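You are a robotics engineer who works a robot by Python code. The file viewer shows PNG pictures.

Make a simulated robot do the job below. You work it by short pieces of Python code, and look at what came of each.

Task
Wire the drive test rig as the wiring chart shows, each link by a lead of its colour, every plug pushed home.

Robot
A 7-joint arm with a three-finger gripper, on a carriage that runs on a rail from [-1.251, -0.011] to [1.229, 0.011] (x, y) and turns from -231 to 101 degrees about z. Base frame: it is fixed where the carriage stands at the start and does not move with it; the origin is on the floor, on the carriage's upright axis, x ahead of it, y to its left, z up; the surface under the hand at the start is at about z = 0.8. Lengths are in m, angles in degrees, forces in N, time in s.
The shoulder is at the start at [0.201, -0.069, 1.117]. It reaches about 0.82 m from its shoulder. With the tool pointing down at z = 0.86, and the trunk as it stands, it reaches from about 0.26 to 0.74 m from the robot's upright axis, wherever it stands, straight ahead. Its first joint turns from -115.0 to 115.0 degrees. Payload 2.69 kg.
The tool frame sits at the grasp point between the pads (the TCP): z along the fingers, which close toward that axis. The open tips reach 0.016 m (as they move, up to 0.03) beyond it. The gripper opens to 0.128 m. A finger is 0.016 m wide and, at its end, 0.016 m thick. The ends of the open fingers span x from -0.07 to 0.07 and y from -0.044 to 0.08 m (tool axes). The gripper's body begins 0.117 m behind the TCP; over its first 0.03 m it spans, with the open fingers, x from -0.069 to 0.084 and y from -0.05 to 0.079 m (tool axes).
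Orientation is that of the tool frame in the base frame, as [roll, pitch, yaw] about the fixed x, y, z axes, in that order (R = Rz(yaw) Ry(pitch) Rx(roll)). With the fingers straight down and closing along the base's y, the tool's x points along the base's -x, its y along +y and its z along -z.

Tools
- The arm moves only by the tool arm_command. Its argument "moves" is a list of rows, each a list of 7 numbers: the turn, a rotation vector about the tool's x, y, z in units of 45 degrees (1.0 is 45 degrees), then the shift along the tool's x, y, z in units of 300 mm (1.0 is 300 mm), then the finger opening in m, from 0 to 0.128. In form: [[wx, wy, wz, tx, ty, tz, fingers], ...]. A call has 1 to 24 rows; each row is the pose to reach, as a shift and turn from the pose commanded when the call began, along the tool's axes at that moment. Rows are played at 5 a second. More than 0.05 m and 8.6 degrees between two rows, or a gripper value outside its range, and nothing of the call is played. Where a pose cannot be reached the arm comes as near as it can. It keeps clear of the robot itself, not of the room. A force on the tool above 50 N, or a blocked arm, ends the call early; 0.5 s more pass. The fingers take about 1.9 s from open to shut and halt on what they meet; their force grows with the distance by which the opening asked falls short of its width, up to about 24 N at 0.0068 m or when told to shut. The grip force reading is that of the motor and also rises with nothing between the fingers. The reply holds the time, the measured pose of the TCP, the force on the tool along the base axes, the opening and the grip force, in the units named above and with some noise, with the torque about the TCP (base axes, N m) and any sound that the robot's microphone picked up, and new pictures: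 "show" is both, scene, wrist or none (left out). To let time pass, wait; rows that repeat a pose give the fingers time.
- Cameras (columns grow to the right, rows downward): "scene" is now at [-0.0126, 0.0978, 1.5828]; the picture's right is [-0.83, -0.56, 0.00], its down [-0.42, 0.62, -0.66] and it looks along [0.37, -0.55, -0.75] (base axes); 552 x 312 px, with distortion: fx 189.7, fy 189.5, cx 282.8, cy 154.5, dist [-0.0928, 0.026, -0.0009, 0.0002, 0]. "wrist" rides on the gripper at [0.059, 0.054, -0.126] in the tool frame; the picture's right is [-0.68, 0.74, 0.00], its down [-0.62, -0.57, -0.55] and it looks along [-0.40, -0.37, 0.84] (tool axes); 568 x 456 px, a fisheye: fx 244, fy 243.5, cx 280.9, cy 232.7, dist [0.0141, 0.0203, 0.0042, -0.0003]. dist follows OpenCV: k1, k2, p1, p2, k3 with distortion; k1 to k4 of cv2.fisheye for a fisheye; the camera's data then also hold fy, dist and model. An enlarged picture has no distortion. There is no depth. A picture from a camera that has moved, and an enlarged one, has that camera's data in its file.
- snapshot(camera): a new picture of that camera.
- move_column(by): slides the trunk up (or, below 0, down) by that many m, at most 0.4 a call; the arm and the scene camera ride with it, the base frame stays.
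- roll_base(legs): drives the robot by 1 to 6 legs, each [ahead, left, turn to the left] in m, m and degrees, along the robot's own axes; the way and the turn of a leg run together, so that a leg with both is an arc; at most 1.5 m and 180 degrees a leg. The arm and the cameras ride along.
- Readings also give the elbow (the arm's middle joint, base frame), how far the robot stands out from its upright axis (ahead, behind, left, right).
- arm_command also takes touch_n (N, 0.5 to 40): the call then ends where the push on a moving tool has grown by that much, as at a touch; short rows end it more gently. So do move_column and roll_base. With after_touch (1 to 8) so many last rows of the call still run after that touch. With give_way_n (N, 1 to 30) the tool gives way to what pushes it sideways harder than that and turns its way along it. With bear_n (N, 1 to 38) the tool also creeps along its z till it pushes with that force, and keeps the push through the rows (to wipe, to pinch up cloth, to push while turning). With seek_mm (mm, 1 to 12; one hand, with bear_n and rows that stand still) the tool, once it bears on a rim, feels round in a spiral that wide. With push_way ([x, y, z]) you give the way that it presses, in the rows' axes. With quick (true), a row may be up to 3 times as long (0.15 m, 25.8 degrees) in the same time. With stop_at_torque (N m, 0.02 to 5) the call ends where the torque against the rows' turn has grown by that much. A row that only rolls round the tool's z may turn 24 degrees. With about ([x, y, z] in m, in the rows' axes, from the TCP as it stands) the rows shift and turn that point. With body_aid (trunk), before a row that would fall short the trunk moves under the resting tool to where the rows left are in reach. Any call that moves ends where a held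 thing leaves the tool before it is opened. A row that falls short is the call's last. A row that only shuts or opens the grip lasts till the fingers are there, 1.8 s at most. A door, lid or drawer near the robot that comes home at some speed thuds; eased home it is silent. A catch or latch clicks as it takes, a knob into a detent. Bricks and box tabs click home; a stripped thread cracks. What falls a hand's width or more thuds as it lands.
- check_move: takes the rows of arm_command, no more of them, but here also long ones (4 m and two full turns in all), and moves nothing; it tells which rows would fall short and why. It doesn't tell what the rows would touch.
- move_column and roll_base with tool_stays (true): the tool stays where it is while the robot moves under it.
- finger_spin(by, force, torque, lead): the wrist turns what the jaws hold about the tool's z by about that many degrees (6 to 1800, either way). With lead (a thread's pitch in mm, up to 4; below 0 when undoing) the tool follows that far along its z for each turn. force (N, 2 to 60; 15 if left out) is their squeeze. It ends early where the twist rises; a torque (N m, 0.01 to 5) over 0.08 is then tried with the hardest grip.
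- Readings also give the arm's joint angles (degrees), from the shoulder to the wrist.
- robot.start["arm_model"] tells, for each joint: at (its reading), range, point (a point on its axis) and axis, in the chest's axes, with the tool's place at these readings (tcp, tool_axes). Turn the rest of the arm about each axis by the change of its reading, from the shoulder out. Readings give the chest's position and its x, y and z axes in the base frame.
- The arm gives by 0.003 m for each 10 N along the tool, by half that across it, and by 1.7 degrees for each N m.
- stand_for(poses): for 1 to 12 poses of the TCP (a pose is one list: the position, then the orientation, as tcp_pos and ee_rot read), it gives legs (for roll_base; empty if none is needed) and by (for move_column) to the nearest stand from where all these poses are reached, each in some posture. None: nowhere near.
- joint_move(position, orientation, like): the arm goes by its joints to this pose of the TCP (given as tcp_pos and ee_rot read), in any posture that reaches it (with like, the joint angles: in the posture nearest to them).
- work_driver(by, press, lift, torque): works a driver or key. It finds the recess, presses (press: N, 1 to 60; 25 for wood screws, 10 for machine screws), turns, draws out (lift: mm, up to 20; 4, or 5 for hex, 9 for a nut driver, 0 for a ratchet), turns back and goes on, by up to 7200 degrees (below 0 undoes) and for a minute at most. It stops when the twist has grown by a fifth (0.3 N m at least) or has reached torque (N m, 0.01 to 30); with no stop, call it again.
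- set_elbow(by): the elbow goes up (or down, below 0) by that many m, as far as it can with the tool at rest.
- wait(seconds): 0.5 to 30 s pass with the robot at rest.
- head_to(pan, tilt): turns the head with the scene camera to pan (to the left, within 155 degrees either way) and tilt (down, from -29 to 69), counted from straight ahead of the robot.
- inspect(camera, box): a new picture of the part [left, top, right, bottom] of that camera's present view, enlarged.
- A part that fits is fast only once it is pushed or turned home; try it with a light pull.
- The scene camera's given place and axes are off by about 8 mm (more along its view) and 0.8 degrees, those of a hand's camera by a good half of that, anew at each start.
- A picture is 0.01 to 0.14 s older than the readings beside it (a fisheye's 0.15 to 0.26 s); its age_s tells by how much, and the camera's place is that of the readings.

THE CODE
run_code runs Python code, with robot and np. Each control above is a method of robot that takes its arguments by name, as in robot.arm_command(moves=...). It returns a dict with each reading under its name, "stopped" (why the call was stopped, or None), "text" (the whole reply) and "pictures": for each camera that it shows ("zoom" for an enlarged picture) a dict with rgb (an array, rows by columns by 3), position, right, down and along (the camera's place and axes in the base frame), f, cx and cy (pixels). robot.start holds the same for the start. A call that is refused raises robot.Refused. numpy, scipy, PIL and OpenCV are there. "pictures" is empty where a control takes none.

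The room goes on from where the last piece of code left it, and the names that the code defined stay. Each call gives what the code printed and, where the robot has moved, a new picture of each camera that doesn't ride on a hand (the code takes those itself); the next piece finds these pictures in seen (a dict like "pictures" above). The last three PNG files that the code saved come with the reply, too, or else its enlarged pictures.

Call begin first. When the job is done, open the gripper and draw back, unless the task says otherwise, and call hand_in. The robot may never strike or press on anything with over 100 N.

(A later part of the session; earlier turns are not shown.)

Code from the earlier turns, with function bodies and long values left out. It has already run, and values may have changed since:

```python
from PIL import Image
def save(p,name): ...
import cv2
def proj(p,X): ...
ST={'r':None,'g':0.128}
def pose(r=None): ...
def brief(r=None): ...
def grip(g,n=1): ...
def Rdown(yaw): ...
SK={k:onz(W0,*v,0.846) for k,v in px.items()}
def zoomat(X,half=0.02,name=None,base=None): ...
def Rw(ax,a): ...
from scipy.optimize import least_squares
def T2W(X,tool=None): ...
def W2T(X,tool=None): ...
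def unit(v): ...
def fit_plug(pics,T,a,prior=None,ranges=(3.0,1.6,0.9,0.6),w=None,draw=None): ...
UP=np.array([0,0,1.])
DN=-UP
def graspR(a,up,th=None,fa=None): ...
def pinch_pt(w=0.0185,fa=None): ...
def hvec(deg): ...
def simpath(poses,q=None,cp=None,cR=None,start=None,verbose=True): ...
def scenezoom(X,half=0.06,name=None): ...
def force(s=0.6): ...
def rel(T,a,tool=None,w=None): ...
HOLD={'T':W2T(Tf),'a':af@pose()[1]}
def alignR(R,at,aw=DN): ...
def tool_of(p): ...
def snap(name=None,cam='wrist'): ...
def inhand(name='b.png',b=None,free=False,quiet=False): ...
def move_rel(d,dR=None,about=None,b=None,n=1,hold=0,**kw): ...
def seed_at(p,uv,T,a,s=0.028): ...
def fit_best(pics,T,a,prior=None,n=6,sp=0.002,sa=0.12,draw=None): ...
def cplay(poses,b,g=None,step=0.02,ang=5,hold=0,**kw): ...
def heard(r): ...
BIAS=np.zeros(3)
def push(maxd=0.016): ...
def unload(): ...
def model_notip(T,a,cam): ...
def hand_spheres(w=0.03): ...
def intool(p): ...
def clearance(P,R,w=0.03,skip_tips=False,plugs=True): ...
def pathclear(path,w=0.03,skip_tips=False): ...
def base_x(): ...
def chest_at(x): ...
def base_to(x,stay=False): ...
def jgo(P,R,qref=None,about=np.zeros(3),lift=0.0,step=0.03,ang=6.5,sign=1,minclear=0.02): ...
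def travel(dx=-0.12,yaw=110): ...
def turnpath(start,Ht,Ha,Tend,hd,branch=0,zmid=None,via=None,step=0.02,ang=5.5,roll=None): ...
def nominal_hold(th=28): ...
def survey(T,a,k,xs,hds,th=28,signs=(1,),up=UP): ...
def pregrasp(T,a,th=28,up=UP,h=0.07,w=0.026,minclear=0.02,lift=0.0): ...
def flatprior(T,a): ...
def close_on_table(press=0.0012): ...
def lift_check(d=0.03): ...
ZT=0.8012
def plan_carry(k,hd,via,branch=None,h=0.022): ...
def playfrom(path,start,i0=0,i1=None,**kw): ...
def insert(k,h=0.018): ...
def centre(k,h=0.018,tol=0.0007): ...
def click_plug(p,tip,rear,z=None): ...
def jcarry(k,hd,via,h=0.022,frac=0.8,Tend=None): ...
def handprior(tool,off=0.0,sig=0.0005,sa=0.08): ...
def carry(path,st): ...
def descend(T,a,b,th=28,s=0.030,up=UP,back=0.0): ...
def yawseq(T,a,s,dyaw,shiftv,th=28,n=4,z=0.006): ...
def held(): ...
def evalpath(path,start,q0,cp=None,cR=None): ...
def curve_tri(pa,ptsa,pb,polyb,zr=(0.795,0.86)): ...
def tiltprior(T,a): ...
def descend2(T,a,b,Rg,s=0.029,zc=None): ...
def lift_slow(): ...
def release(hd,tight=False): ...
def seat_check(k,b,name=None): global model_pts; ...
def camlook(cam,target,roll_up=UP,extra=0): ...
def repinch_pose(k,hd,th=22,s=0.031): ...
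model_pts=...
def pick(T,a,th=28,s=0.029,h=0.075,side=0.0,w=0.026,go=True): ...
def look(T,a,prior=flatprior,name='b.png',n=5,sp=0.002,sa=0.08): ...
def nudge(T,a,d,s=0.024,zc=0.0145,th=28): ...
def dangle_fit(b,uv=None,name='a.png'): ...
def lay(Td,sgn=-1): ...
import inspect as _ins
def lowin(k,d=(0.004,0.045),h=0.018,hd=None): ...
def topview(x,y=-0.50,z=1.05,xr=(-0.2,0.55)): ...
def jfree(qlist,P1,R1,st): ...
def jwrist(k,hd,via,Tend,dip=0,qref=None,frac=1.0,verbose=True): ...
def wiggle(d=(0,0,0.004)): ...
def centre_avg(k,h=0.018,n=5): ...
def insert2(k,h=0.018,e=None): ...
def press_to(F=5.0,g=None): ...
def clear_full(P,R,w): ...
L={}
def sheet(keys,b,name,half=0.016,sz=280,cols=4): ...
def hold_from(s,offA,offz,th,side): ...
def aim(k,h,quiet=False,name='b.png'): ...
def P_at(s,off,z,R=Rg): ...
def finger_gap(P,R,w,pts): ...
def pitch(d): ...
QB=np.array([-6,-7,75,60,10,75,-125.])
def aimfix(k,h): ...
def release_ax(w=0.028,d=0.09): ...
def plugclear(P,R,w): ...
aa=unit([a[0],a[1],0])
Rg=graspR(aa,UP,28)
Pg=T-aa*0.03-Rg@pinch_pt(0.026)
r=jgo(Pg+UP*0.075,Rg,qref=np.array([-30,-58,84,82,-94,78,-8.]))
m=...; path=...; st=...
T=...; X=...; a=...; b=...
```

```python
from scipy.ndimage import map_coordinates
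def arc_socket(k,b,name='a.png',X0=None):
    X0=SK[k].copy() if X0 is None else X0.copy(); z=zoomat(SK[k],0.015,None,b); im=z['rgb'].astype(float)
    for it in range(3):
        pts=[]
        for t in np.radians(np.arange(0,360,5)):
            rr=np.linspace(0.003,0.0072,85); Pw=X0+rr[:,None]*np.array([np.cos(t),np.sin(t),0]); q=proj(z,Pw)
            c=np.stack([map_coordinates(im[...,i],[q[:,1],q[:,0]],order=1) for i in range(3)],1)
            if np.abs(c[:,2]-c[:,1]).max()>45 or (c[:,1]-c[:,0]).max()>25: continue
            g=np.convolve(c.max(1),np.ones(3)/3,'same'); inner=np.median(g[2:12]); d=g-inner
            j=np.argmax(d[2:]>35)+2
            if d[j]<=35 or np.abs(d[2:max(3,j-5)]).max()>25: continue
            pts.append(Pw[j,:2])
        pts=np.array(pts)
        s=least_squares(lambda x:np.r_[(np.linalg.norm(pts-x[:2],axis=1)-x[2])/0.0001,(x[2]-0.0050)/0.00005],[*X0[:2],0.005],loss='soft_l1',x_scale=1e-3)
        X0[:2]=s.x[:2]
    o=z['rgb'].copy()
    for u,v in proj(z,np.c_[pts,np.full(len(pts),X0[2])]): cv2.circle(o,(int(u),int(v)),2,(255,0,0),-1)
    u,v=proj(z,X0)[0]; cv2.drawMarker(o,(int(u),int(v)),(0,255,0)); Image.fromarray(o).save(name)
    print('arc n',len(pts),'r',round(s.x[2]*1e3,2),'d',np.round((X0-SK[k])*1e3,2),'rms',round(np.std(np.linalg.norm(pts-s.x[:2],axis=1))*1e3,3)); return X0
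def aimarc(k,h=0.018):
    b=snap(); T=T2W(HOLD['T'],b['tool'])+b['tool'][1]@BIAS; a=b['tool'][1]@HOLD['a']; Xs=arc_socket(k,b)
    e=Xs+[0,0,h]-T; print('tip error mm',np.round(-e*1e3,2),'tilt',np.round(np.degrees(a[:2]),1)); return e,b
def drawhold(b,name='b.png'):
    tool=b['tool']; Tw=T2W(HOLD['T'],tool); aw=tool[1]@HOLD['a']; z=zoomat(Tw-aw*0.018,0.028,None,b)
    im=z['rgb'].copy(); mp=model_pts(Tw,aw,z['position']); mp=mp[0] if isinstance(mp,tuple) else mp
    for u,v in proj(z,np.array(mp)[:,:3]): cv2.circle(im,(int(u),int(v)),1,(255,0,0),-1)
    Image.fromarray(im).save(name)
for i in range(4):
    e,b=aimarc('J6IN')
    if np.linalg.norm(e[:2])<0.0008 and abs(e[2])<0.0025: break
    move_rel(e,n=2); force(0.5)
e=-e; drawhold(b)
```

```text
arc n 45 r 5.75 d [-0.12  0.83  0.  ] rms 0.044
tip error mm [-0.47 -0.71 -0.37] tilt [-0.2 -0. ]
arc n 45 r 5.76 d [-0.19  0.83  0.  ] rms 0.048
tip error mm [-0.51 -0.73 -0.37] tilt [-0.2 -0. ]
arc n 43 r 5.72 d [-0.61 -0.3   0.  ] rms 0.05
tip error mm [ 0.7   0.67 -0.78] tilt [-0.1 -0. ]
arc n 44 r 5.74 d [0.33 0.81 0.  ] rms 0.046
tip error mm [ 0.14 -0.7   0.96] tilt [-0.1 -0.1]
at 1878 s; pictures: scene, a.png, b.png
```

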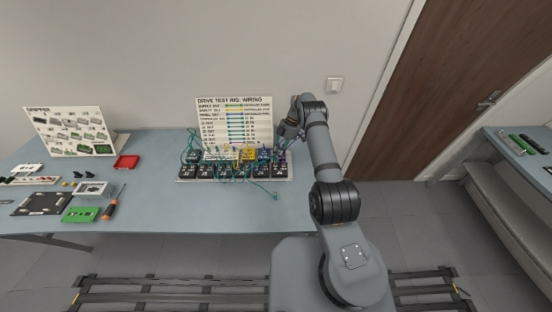

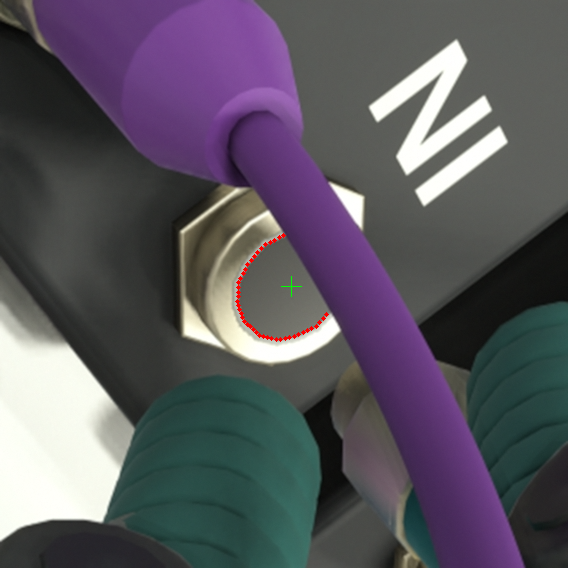

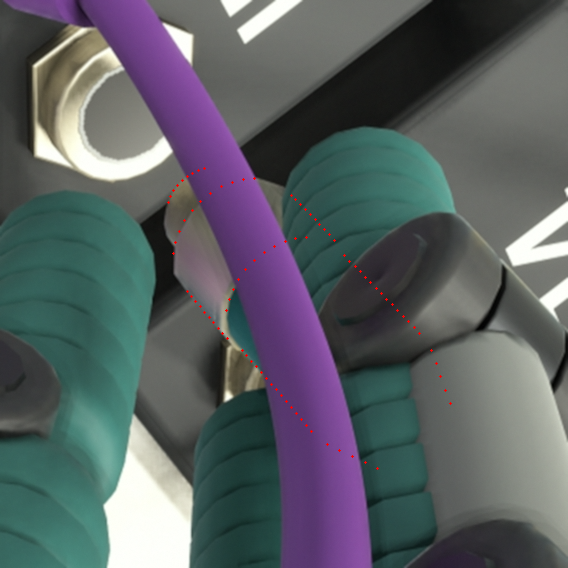

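```python
if insert2('J6IN',e=e):
    grip(0.027); zt=pose()[1][:,2]
    r=move_rel(-zt*0.015+UP*0.03,n=8,touch_n=4); print(r['stopped'] and 'touch',r['force'])
    if not r['stopped']:
        r=move_rel([0.01,0.015,0.06],n=8,touch_n=4); print(r['stopped'] and 'touch',r['force'])
    force(0.6); brief(); b=snap('a.png'); scenezoom([-0.08,-0.57,0.92],0.2,'c.png')
```

```text
touch stopped in row 10: [1.1, 0.1, 0.6]
push [-1.0, 1.1, 11.1] [0.2, -0.05, 0.05] [] 
   10 [0.39, -0.09, 8.86] [0.13, -0.16, 0.01] 0.0185 ['heard: snap']
   12 [-0.25, -0.6, 12.77] [0.21, -0.16, -0.01] 0.0185 []
   14 [-0.65, -0.71, 16.11] [0.23, -0.23, -0.03] 0.0185 []
unloaded [ 1.8 -0.4  0.5]
pull [1.33, 0.68, -6.43]
press again [-0.56, 0.75, 7.97] []
unloaded [-0.7  0.2 -0.6]
None [-0.9, -0.4, -0.5]
None [0.1, 0.4, -0.4]
t 1904.1 p [-0.0887, -0.5979, 0.9874] e [164.0, 25.5, -168.8] F [0.3, -1.0, 0.7] T [0.06, 0.0, -0.01] w 0.0272 0.1 q [-14.6, 7.5, 63.4, 60.9, -3.7, 91.3, -135.5] stop: None
at 1904 s; pictures: scene, b.png, a.png, c.png
```

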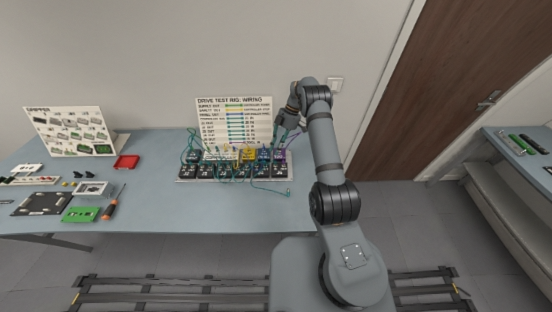

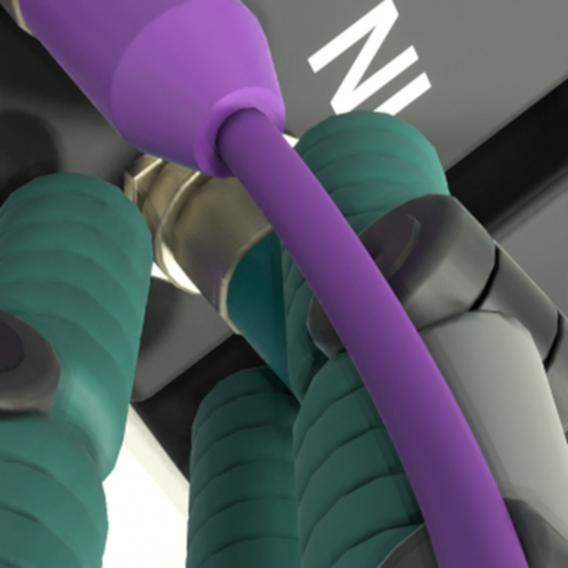

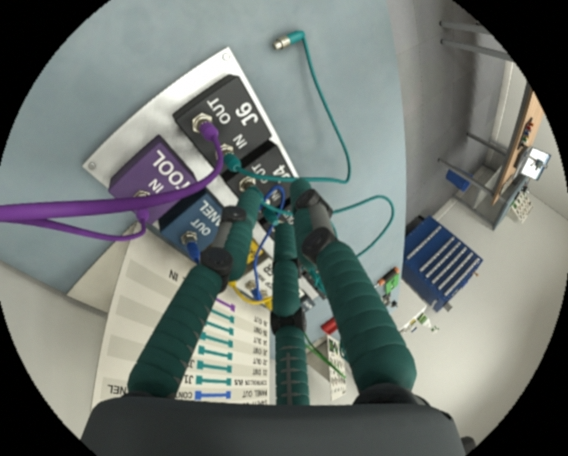

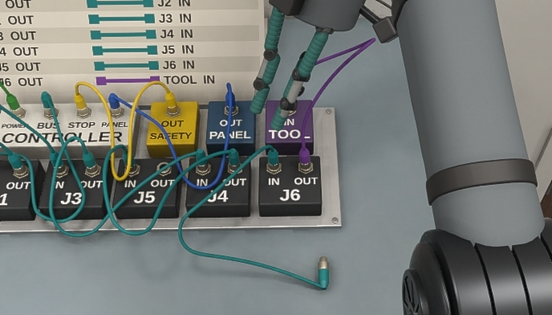

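```python
T,a=click_plug(b,(273,47),(304,34)); T,a,b=look(T,a,tiltprior,n=8,sp=0.003,name='c.png')
move_rel([0.01,0.08,0.06],n=5); grip(0.026)
jgo([base_x()+0.2,-0.45,1.07],Rw([1,0,0],10)@Rdown(110))
base_to(T[0]-0.35)
T[2]=ZT+0.0073; aa=unit([a[0],a[1],0]); Rg=graspR(aa,UP,30); Pg=T-aa*0.03-Rg@pinch_pt(0.026)
r=jgo(Pg+UP*0.075,Rg,qref=np.array([-30,-58,84,82,-94,78,-8.])); force(0.6); brief()
T,a,b=look(T,a,tiltprior,n=6,sp=0.003); save(b,'a.png')
```

```text
plug [-0.1449 -0.4758  0.8062] [-0.0139 -0.9996 -0.0251] {'n': 94, 'inl': 91, 'med': 0.023} moved [ 0.7  1.3 -2.3]
jgo n 14 q [-45.  29.  23. 112. -14.  64. -24.] err 0.0002 margin 35 clear (np.float64(0.142), 'plugs', 0) ymin -0.515
base [-0.4969, -0.002, -91.0] None
jgo n 22 q [ -60.  -20.   76.  128. -134.   79.   33.] err 0.0 margin 19 clear (np.float64(0.075), 'table', 21) ymin -0.451
t 1917.6 p [-0.1449, -0.4295, 0.9023] e [-138.7, -48.5, -140.3] F [-0.4, -0.8, 0.7] T [0.02, 0.02, 0.03] w 0.0261 0.1 q [-59.9, -20.3, 76.5, 127.8, -134.2, 79.1, 34.0] stop: None
plug [-0.1447 -0.474   0.8078] [-0.0212 -0.9997  0.0088] {'n': 92, 'inl': 91, 'med': 0.029} moved [ 0.2  1.9 -0.7]
at 1918 s; pictures: scene, c.png, b.png, a.png
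```

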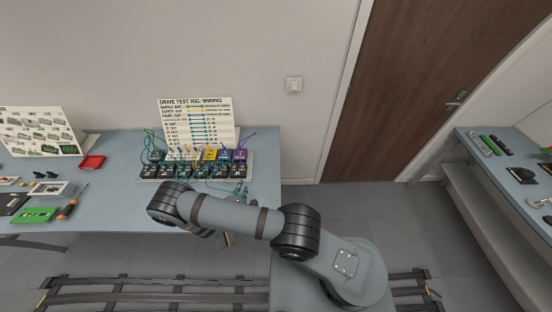

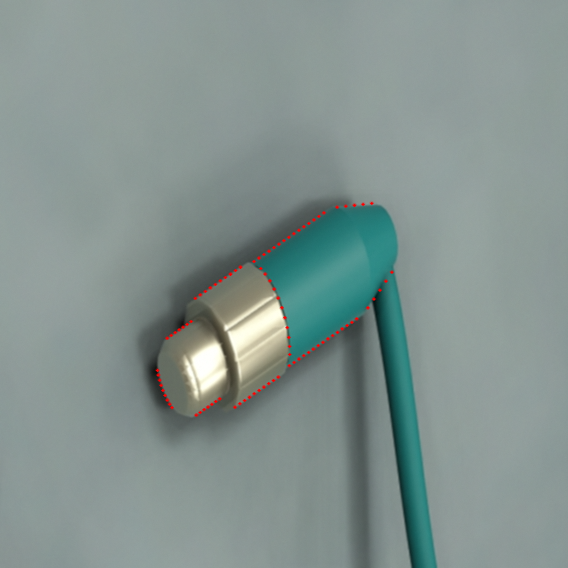

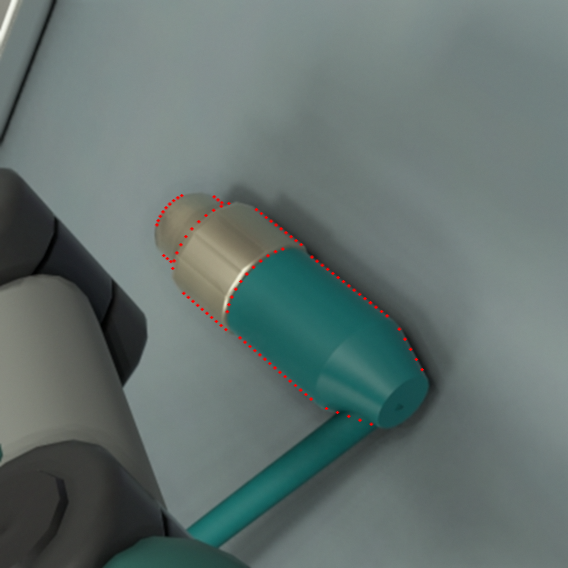

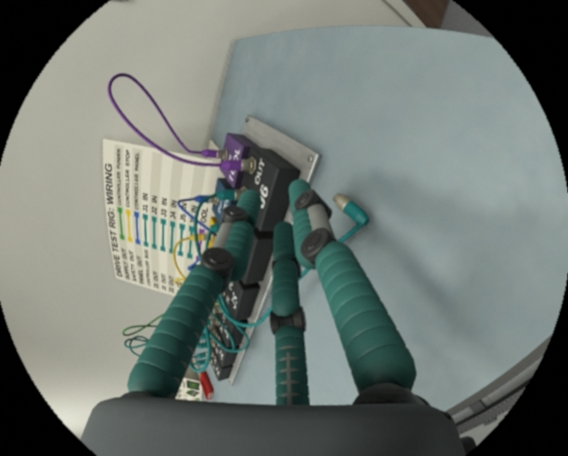

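```python
def widefit(name='b.png'):
    b=snap(); tool=b['tool']; z=zoomat(T2W(pinch_pt(),tool)+tool[1]@nominal_hold(33)[1]*0.01,0.028,None,b); best=None
    for th in (28,38,48):
      for sd in (-10,0,10):
        Ht,Ha=hold_from(27,-1,0.6,th,sd)
        T_,a_,inf=fit_plug([z],T2W(Ht,tool),tool[1]@Ha,handprior(tool,sa=0.3))
        if best is None or (inf['inl'],-inf['med'])>(best[2]['inl'],-best[2]['med']): best=(T_,a_,inf)
    T_,a_,inf=fit_plug([z],best[0],best[1],handprior(tool,sa=0.2),draw=name); print(rel(T_,a_,tool),inf)
    HOLD['T']=W2T(T_,tool); HOLD['a']=a_@tool[1]; return b
b=pick(T,a,th=30,s=0.027,side=-0.001,go=False)
if b is not None: b=widefit(); save(b,'a.png')
```

```text
plug [-0.1447 -0.4739  0.8079] [-0.0208 -0.9997  0.009 ] {'n': 95, 'inl': 94, 'med': 0.027} moved [-0.   0.1  0.1]
touch: stopped in row 13: [-0.2, -0.3, 0.2] pinch 29.5 mm from tip, axis offset (A,side,z) [-2.9 -0.8  1.8] mm, theta 31.4, side angle 1.0 {'n': 51, 'inl': 50, 'med': 0.024} pinch z 0.8113
closed 0.0185 21.0 [0.4, 1.0, 2.9]
t 1929.5 p [-0.1447, -0.4315, 0.8577] e [-139.7, -48.7, -139.7] F [0.8, 0.1, -0.4] T [0.01, 0.03, -0.01] w 0.0185 22.3 q [-58.8, -21.4, 84.9, 118.8, -133.4, 78.0, 33.3] stop: None
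pinch 27.2 mm from tip, axis offset (A,side,z) [-1.7  0.   1.1] mm, theta 34.0, side angle -2.6 {'n': 40, 'inl': 38, 'med': 0.053}
pinch 28.0 mm from tip, axis offset (A,side,z) [-2.2 -0.2  1.3] mm, theta 31.5, side angle -5.2 {'n': 40, 'inl': 38, 'med': 0.032}
at 1930 s; pictures: scene, b.png, a.png
```

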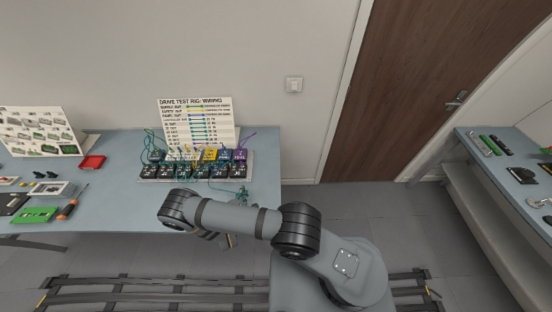

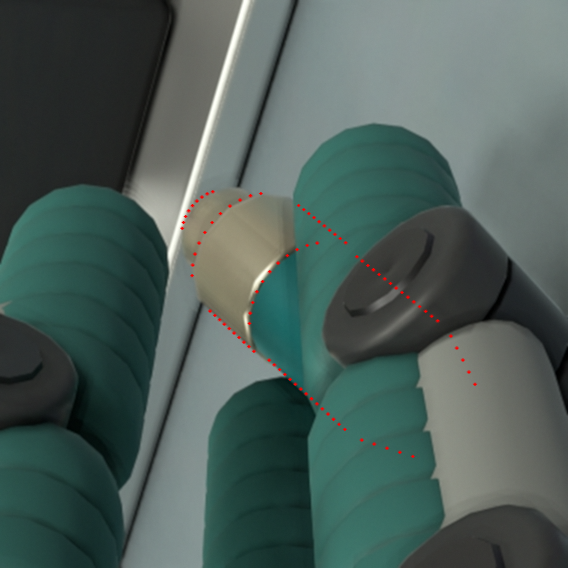

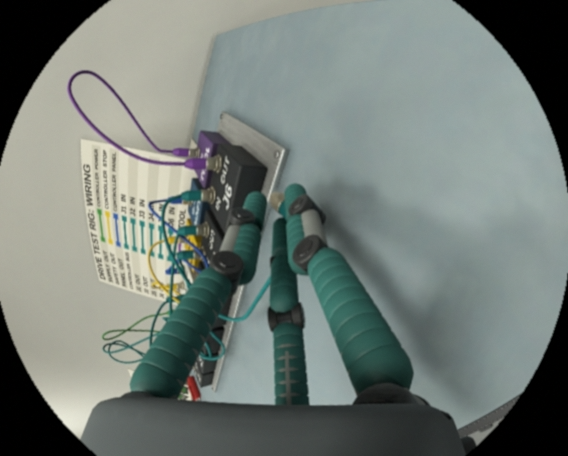

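```python
b=snap(); st=b['tool']
m,path=jwrist('J5OUT',42,[[-0.14,-0.46,0.90]],[-0.11,-0.47,0.97],qref=QB)
if m>12 and carry(path,st):
    b=widefit('b.png')
    base_to(base_x()+0.16); base_to(-0.13,stay=True); brief()
    b=snap('a.png'); scenezoom([0.03,-0.55,0.9],0.2,'c.png')
```

```text
hd 42 dip 0 margin 33 n 25 clear (np.float64(0.036), 'table', 0) [ -38.   13.   53.   79.    8.   79. -116.]
  plug axis [[0.1, -1.0, 0.1], [-0.3, -0.9, 0.0], [-0.6, -0.7, -0.3], [-0.6, -0.5, -0.6], [-0.4, -0.2, -0.9], [0.0, -0.0, -1.0]]
t 1936.0 p [-0.1249, -0.4867, 1.0142] e [158.3, 24.2, -173.9] F [-0.3, 0.1, -0.4] T [0.01, 0.04, -0.01] w 0.0185 21.6 q [-35.3, 9.8, 53.0, 79.0, 9.1, 78.8, -116.0] stop: None
pinch 27.6 mm from tip, axis offset (A,side,z) [-1.8 -0.   1.1] mm, theta 31.6, side angle -4.6 {'n': 40, 'inl': 40, 'med': 0.008}
base [-0.3318, -0.0025, -90.8] None
base [-0.1338, 0.0012, -90.4] None
t 1943.5 p [0.0352, -0.4823, 1.0135] e [158.3, 24.2, -173.5] F [-0.3, -0.6, -0.9] T [0.02, 0.02, -0.02] w 0.0185 21.2 q [-20.8, 16.9, 43.8, 100.1, 3.2, 74.2, -134.6] stop: None
at 1944 s; pictures: scene, b.png, a.png, c.png
```

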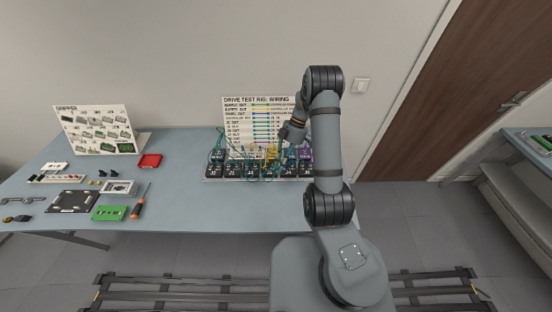

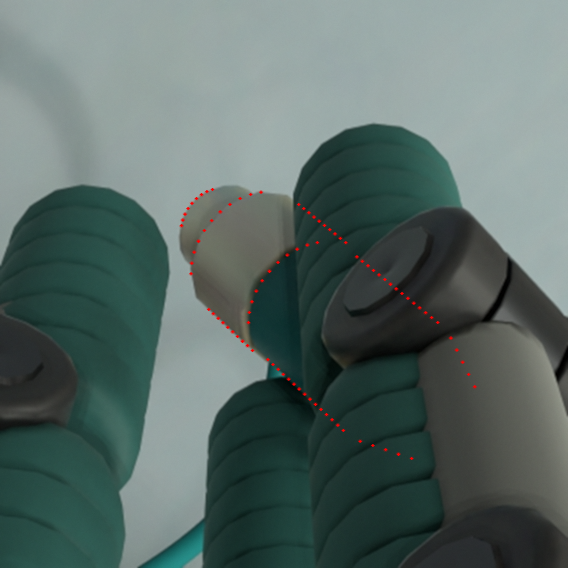

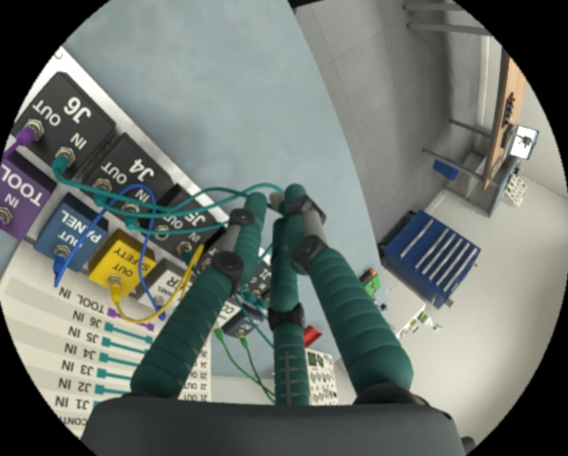

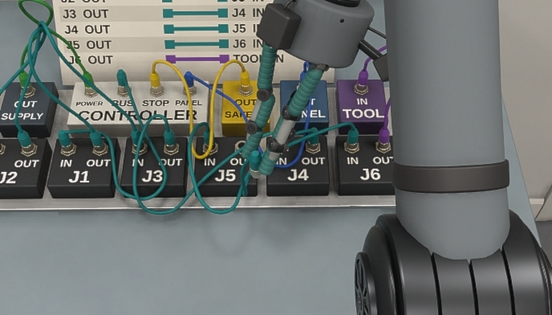

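```python
R=alignR(graspR(DN,-hvec(42)),HOLD['a']); X=SK['J5OUT']
seq=[(X+[0.0,-0.012,0.12]-R@HOLD['T'],R),(X+[0.004,-0.012,0.06]-R@HOLD['T'],R)]
qs,w_=simpath(seq); print([plugclear(P,R_,0.018) for P,R_ in seq], plugclear(X-[0,0,0.008]-R@HOLD['T'],R,0.018))
cplay(seq,b,step=0.01,touch_n=4); force(0.8); brief()
b=snap('a.png'); zoomat(X+[0,0,0.025],0.055,'b.png',b); scenezoom([0.06,-0.57,0.89],0.12,'c.png')
```

```text
[  -9.   -0.   76.   28.  -17.  120. -135.] 0.0002
[ -10.    0.   85.   22.  -15.  116. -133.] 0.0002
[('J4IN', np.float64(96.7)), ('J4IN', np.float64(47.3))] ('J4IN', np.float64(15.8))
t 1952.9 p [0.062, -0.6216, 0.951] e [158.6, 24.5, -173.8] F [-0.2, 0.0, 0.7] T [0.03, 0.02, 0.02] w 0.0185 21.3 q [-8.9, -0.3, 86.4, 19.7, -15.7, 117.6, -134.1] stop: None
at 1953 s; pictures: scene, a.png, b.png, c.png
```

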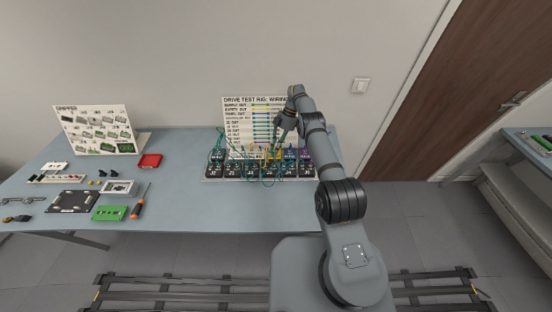

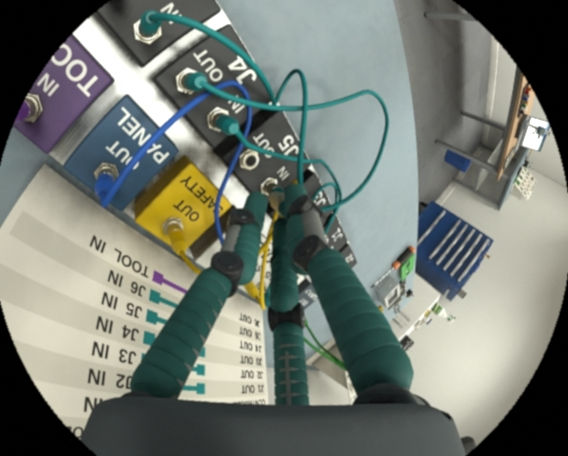

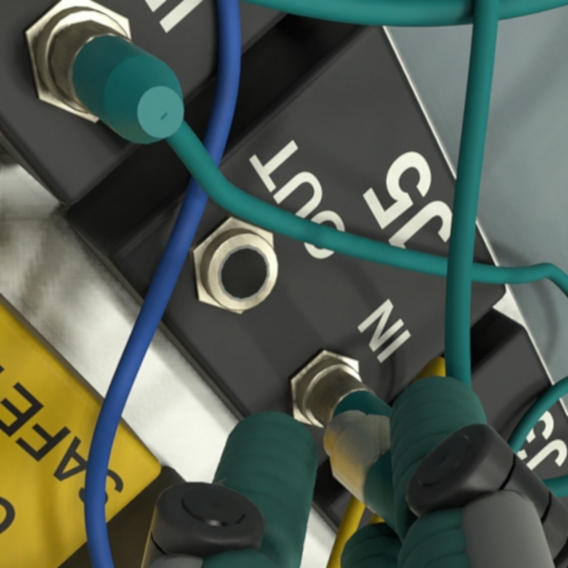

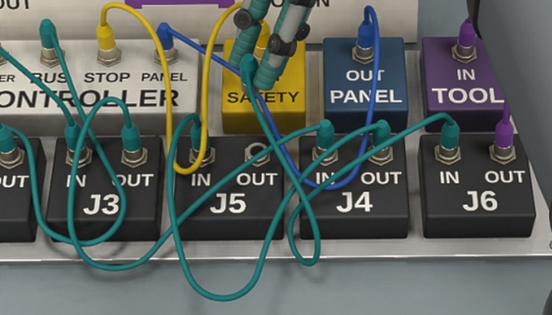

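```python
R=alignR(graspR(DN,-hvec(33)),HOLD['a'])
seq=[(X+[0.003,-0.006,0.04]-R@HOLD['T'],R),(X+[0.001,-0.002,0.018]-R@HOLD['T'],R)]
qs,w_=simpath(seq); print(plugclear(X-[0,0,0.008]-R@HOLD['T'],R,0.018))
cplay(seq,b,step=0.006,ang=3,touch_n=4); force(0.6); brief()
e=centre('J5OUT',tol=0.0008); print(e); save(ST['b'],'a.png'); drawhold(ST['b'],'c.png')
```

```text
[ -13.    7.   75.   51.    0.   90. -124.] 0.0001
[ -14.    8.   77.   51.    2.   87. -125.] 0.0001
('J4IN', np.float64(11.9))
t 1955.6 p [0.0586, -0.6078, 0.9089] e [158.7, 24.5, 176.9] F [-1.1, -0.1, -0.3] T [-0.01, 0.0, 0.02] w 0.0185 21.2 q [0.1, -10.5, 77.6, 50.7, 4.1, 85.0, -120.5] stop: None
pinch 27.3 mm from tip, axis offset (A,side,z) [-1.6 -0.   1. ] mm, theta 31.7, side angle -3.9 {'n': 40, 'inl': 39, 'med': 0.013}
reg [] d [-0.  0.  0.] res 0.0
tip error mm [ 2.91 -3.3  -0.32] tilt [-0.7  0.4] {'n': 40, 'inl': 39, 'med': 0.013}
tip error mm [ 0.07  1.58 -0.28] tilt [-0.6  0.5] {'n': 39, 'inl': 35, 'med': 0.038, 'kept': 1}
tip error mm [-1.29 -0.9   0.06] tilt [-0.6  0.5] {'n': 40, 'inl': 35, 'med': 0.027, 'kept': 1}
tip error mm [0.78 0.49 0.71] tilt [-0.5  0.6] {'n': 42, 'inl': 42, 'med': 0.013}
tip error mm [ 0.52 -1.19  0.48] tilt [-0.6  0.6] {'n': 43, 'inl': 34, 'med': 0.024, 'kept': 1}
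None
at 1961 s; pictures: scene, b.png, a.png, c.png
```

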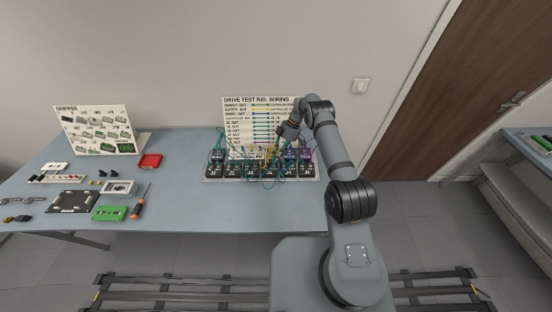

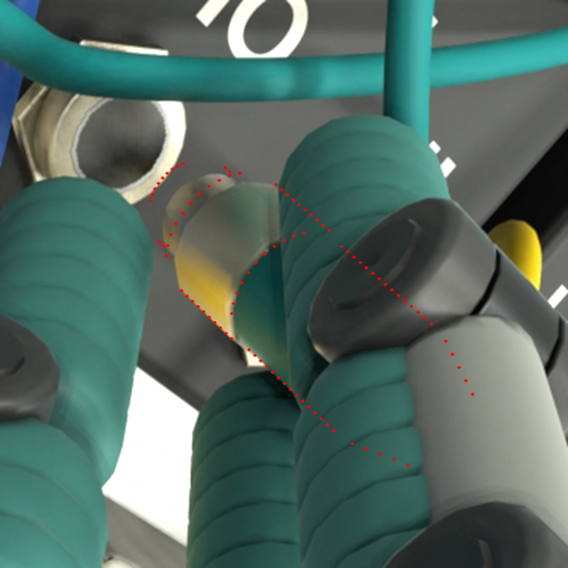

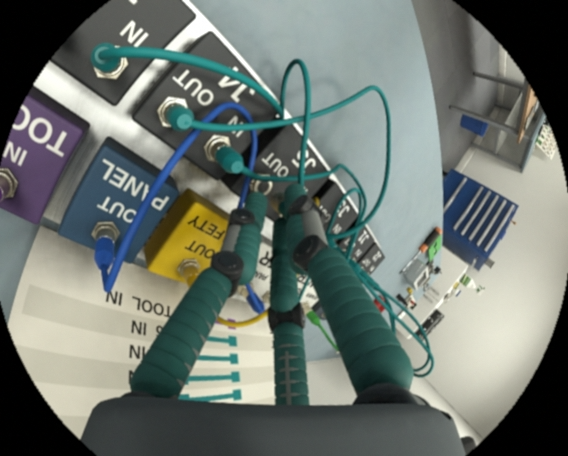

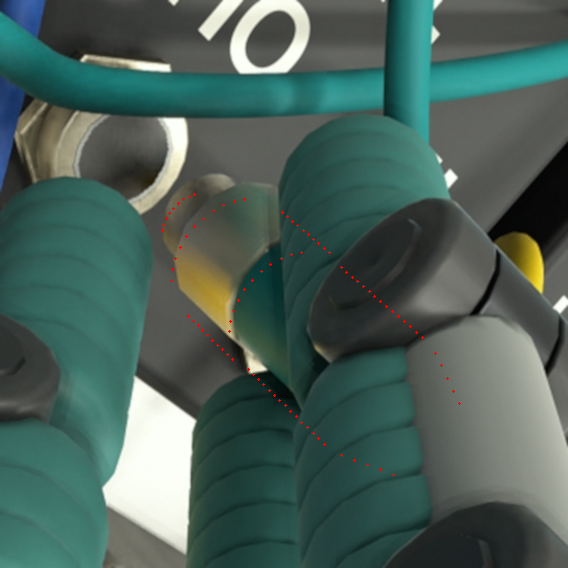

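```python
exec(_ins.getsource(arc_socket).replace('(x[2]-0.0050)/0.00005','(x[2]-0.00574)/0.00002').replace('[*X0[:2],0.005]','[*X0[:2],0.00574]'))
for i in range(3):
    e,b=aimarc('J5OUT')
    if np.linalg.norm(e[:2])<0.0012 and abs(e[2])<0.0025: break
    move_rel(e*0.8,n=2); force(0.5)
e=-e; drawhold(b)
```

```text
arc n 37 r 5.73 d [ 1.68 -0.53  0.  ] rms 0.068
tip error mm [-2.02  0.83 -0.08] tilt [-0.6  0.6]
arc n 36 r 5.7 d [ 0.39 -1.71  0.  ] rms 0.059
tip error mm [ 0.13  0.91 -1.52] tilt [-0.6  0.7]
at 1962 s; pictures: scene, a.png, b.png
```

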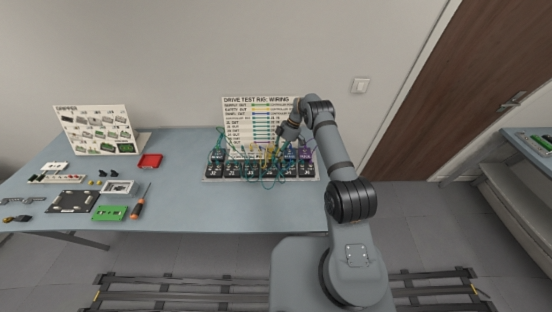

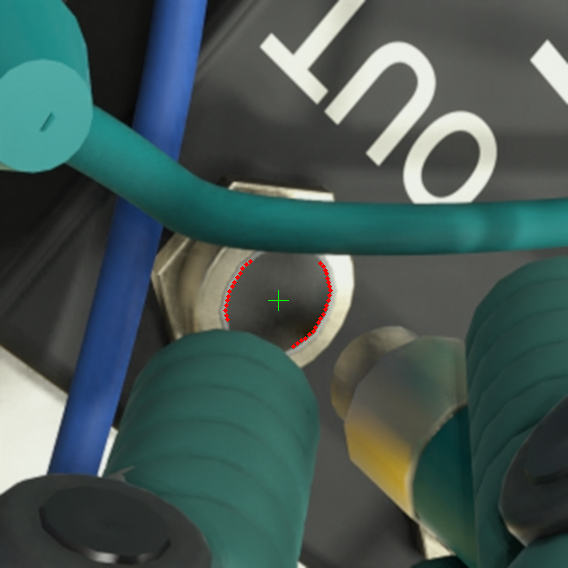

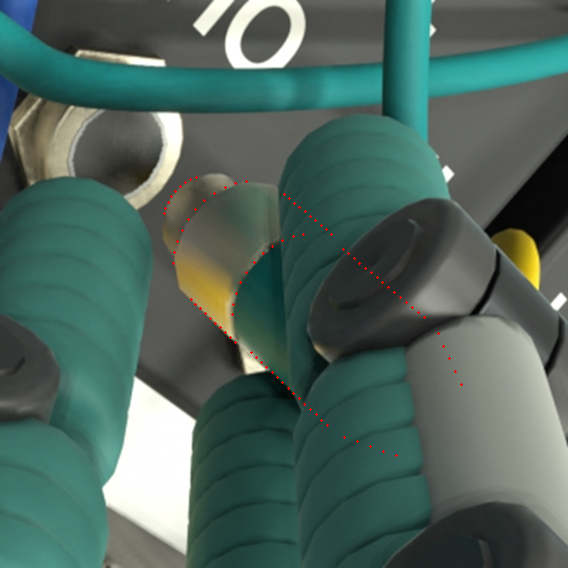

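```python
ok=insert2('J5OUT',e=e); save(ST['b'],'a.png'); scenezoom([0.073,-0.59,0.875],0.07,'c.png')
```

```text
touch stopped in row 11: [0.0, -0.5, 1.3]
push [-1.2, -0.7, 11.6] [0.17, -0.2, 0.03] [] 
   10 [1.41, -1.61, 9.21] [0.08, -0.2, -0.05] 0.0179 ['heard: snap']
   12 [0.69, -1.96, 12.01] [0.1, -0.23, -0.07] 0.0179 []
   14 [-0.73, -0.13, 15.49] [0.22, -0.27, 0.0] 0.0179 []
unloaded [ 0.3 -1.6  0.2]
pull [0.63, -1.61, -5.14]
press again [-0.81, -0.27, 7.59] []
unloaded [ 0.1 -0.4  3.4]
at 1980 s; pictures: scene, b.png, a.png, c.png
```

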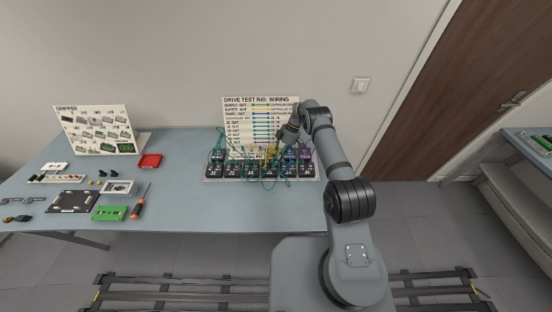

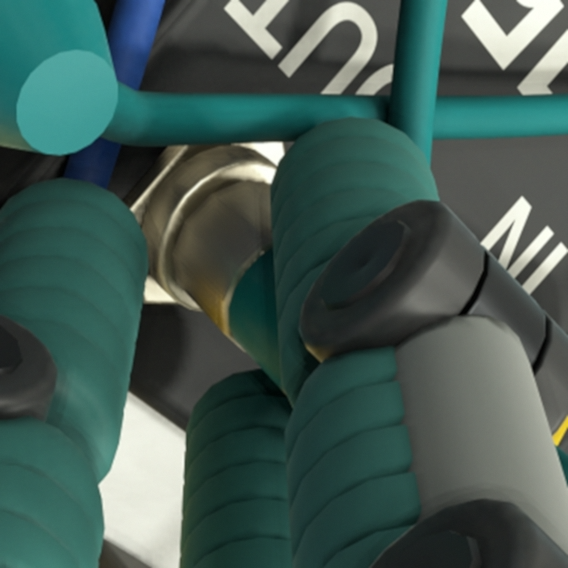

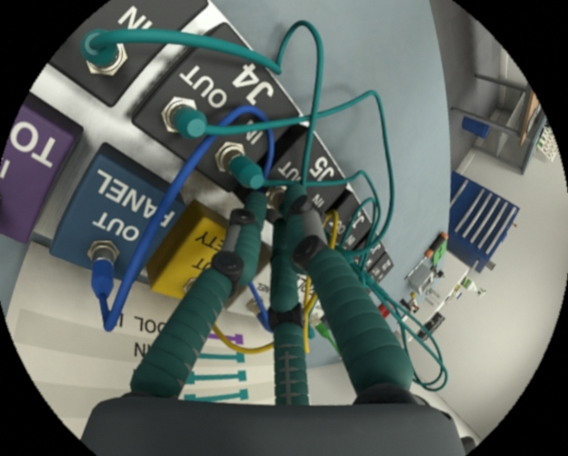

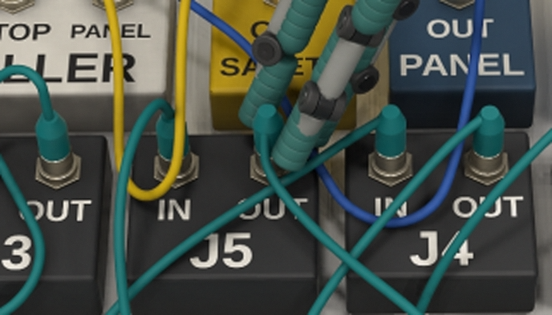

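```python
grip(0.027); zt=pose()[1][:,2]
r=move_rel(-zt*0.03+UP*0.012,n=8,touch_n=4); print(r['stopped'] and 'touch',r['force'])
if not r['stopped']:
    r=move_rel([0.0,0.02,0.06],n=8,touch_n=4); print(r['stopped'] and 'touch',r['force'])
force(0.6); brief(); b=snap('a.png'); scenezoom([0.1,-0.58,0.92],0.25,'c.png')
```

```text
None [-0.6, -0.8, -0.5]
None [0.2, -0.6, -0.1]
t 1986.8 p [0.044, -0.5971, 0.9804] e [158.7, 24.5, 177.2] F [-0.3, -1.0, -0.4] T [0.01, 0.0, -0.03] w 0.027 0.0 q [3.2, -13.2, 64.3, 62.3, 2.7, 87.2, -121.0] stop: None
at 1987 s; pictures: scene, a.png, c.png
```

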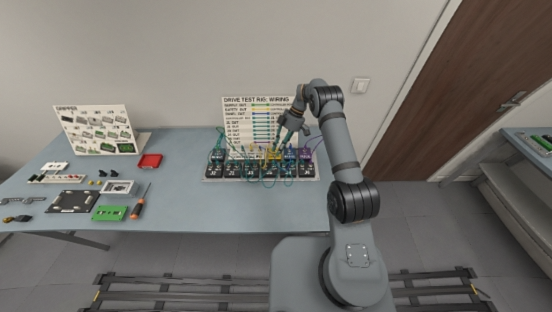

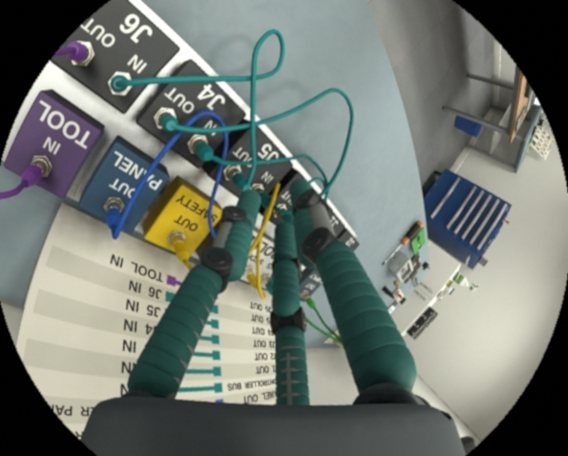

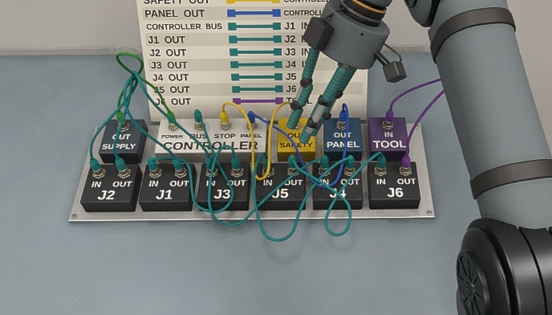

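```python
move_rel([0.0,0.07,0.07],n=5)
jgo([base_x()+0.2,-0.44,1.08],Rw([1,0,0],10)@Rdown(110))
base_to(-0.42)
Rs=graspR(hvec(-95),UP,14); Ps=np.array([-0.02,-0.37,0.90])
r=jgo(Ps,Rs,qref=np.array([-50,-30,84,100,-120,85,20.])); force(0.6); brief()
b=snap('a.png'); sheet(['J6OUT','J6IN','J4OUT','J4IN','TOOL','PANEL','SAFETY','J5OUT'],b,'b.png')
```

```text
jgo n 12 q [-15. -17.  20. 115. -11.  63. -10.] err 0.0 margin 32 clear (np.float64(0.144), 'plugs', 0) ymin -0.521
base [-0.4228, -0.0037, -90.5] None
jgo n 22 q [ -53.  -49.   90.   95. -101.   89.    8.] err 0.0 margin 34 clear (np.float64(0.069), 'table', 21) ymin -0.438
t 1999.3 p [-0.0197, -0.368, 0.8998] e [-116.4, -56.8, -162.4] F [0.0, -0.2, 0.1] T [0.0, 0.0, -0.01] w 0.027 0.2 q [-52.8, -48.9, 89.6, 94.4, -101.0, 89.1, 8.0] stop: None
at 1999 s; pictures: scene, a.png, b.png
```

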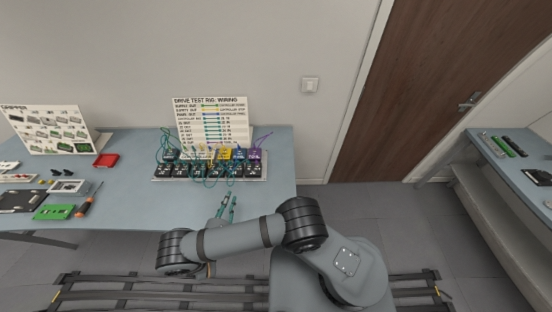

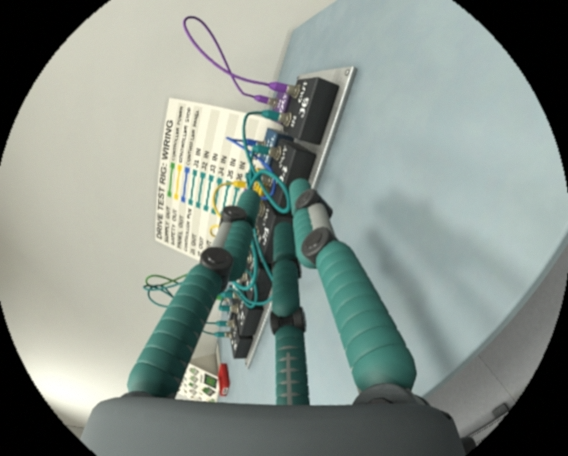

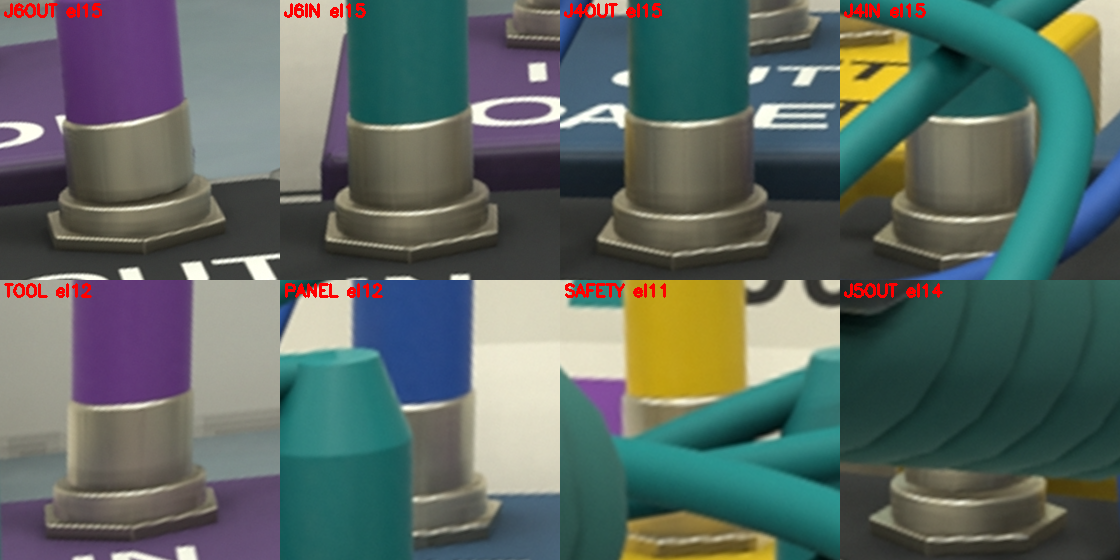

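```python
base_to(base_x()+0.13); b=snap(); sheet(['J4IN','J5OUT','J5IN','J3OUT','PANEL','SAFETY','CPANEL','CSTOP'],b,'a.png')
base_to(base_x()+0.11); b=snap(); sheet(['J5OUT','J5IN','J3OUT','J3IN','SAFETY','CPANEL','CSTOP','CBUS'],b,'b.png')
base_to(base_x()+0.12); b=snap(); sheet(['J3IN','J1OUT','J1IN','J2OUT','CSTOP','CBUS','CPOWER','SUPPLY'],b,'c.png'); brief()
```

```text
base [-0.2919, -0.0007, -90.5] None
base [-0.1826, 0.0001, -89.9] None
base [-0.0635, -0.0004, -90.4] None
t 2006.0 p [0.3373, -0.3668, 0.8996] e [-116.7, -57.1, -162.3] F [0.4, 0.1, -0.2] T [-0.02, -0.02, -0.02] w 0.027 0.1 q [-52.8, -48.7, 89.6, 94.2, -100.9, 89.2, 7.7] stop: None
at 2006 s; pictures: scene, a.png, b.png, c.png
```

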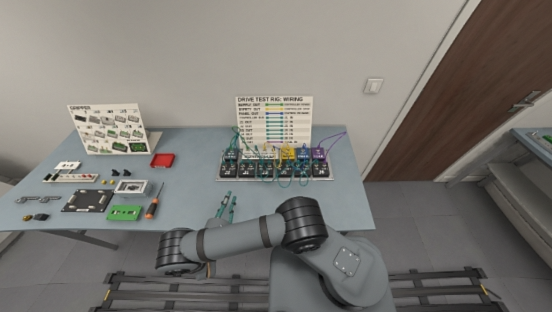

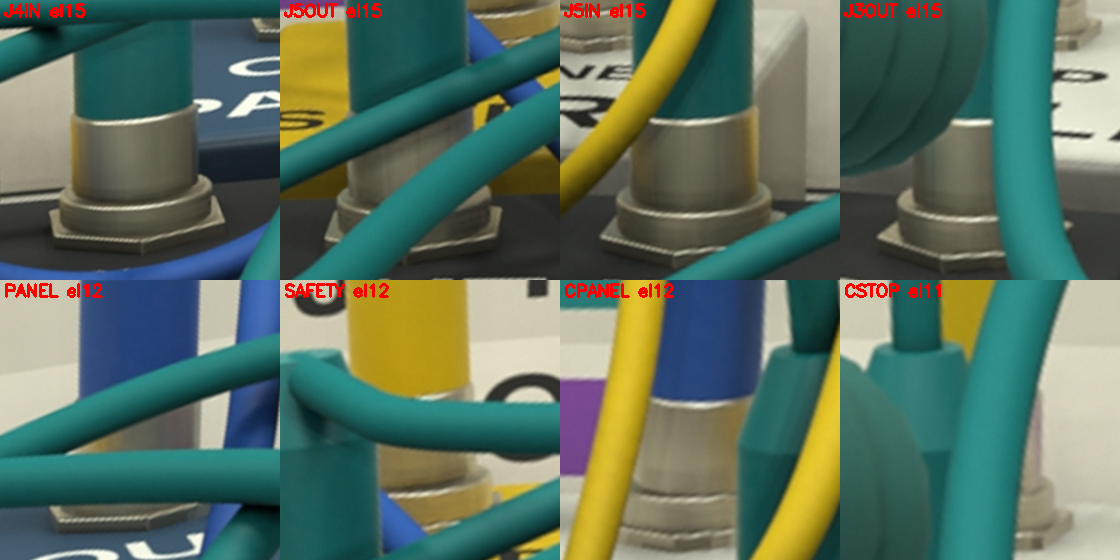

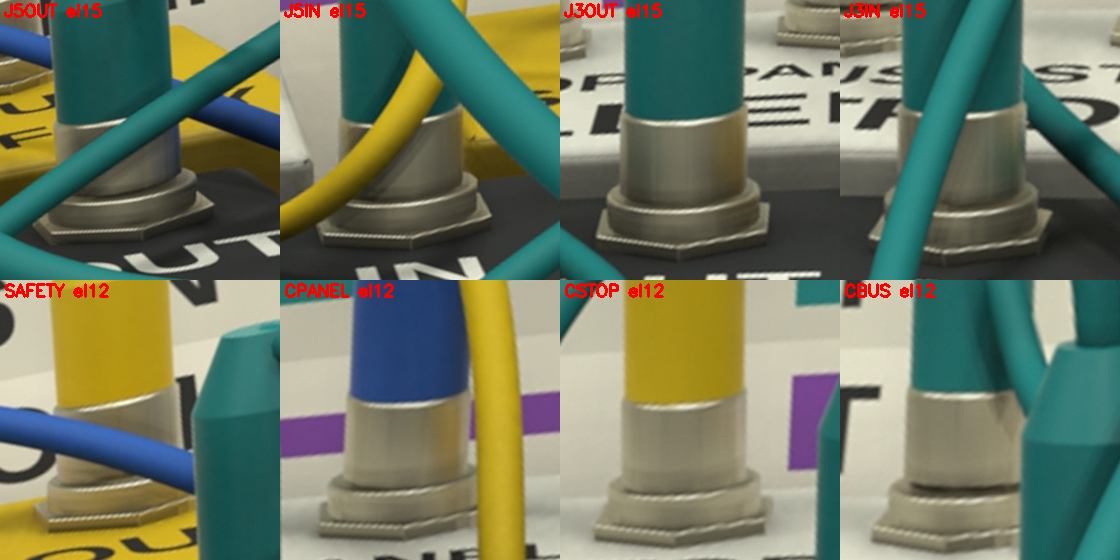

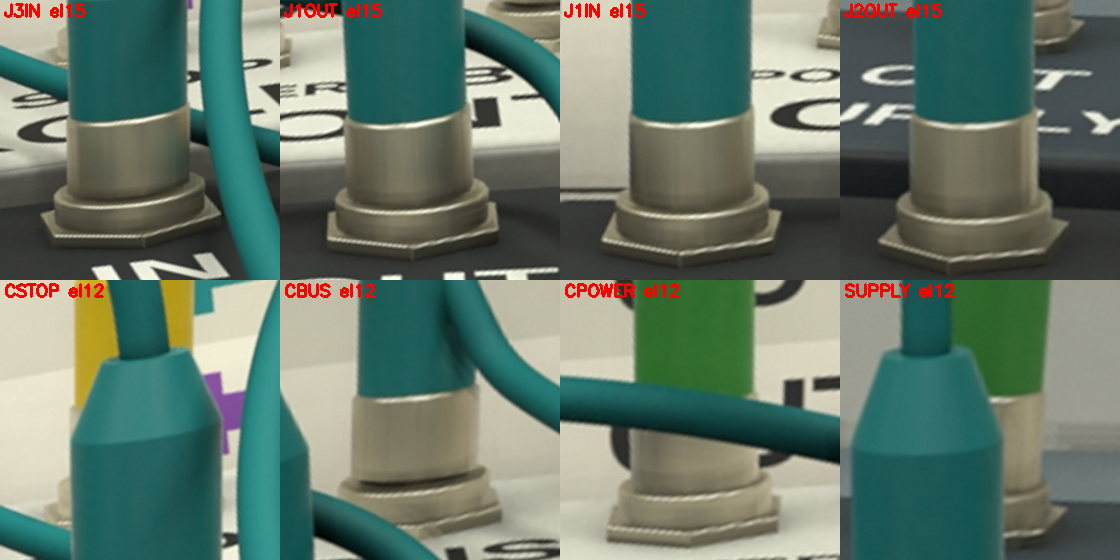

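```python
base_to(base_x()+0.075); b=snap(); sheet(['J1OUT','J1IN','J2OUT','J2IN','CSTOP','CBUS','CPOWER','SUPPLY'],b,'a.png')
base_to(base_x()+0.075); b=snap(); sheet(['J1OUT','J1IN','J2OUT','J2IN','CSTOP','CBUS','CPOWER','SUPPLY'],b,'b.png')
base_to(base_x()+0.06); b=snap(); sheet(['J1OUT','J1IN','J2OUT','J2IN','CSTOP','CBUS','CPOWER','SUPPLY'],b,'c.png'); brief()
```

```text
base [0.0125, 0.0015, -90.9] None
base [0.0872, 0.0035, -90.2] None
base [0.1446, 0.0038, -90.5] None
t 2011.8 p [0.5477, -0.3654, 0.9004] e [-116.7, -57.1, -162.3] F [0.5, 0.3, 0.4] T [-0.02, 0.01, -0.02] w 0.027 0.1 q [-52.8, -48.7, 89.6, 94.2, -100.9, 89.2, 7.7] stop: None
at 2012 s; pictures: scene, a.png, b.png, c.png
```

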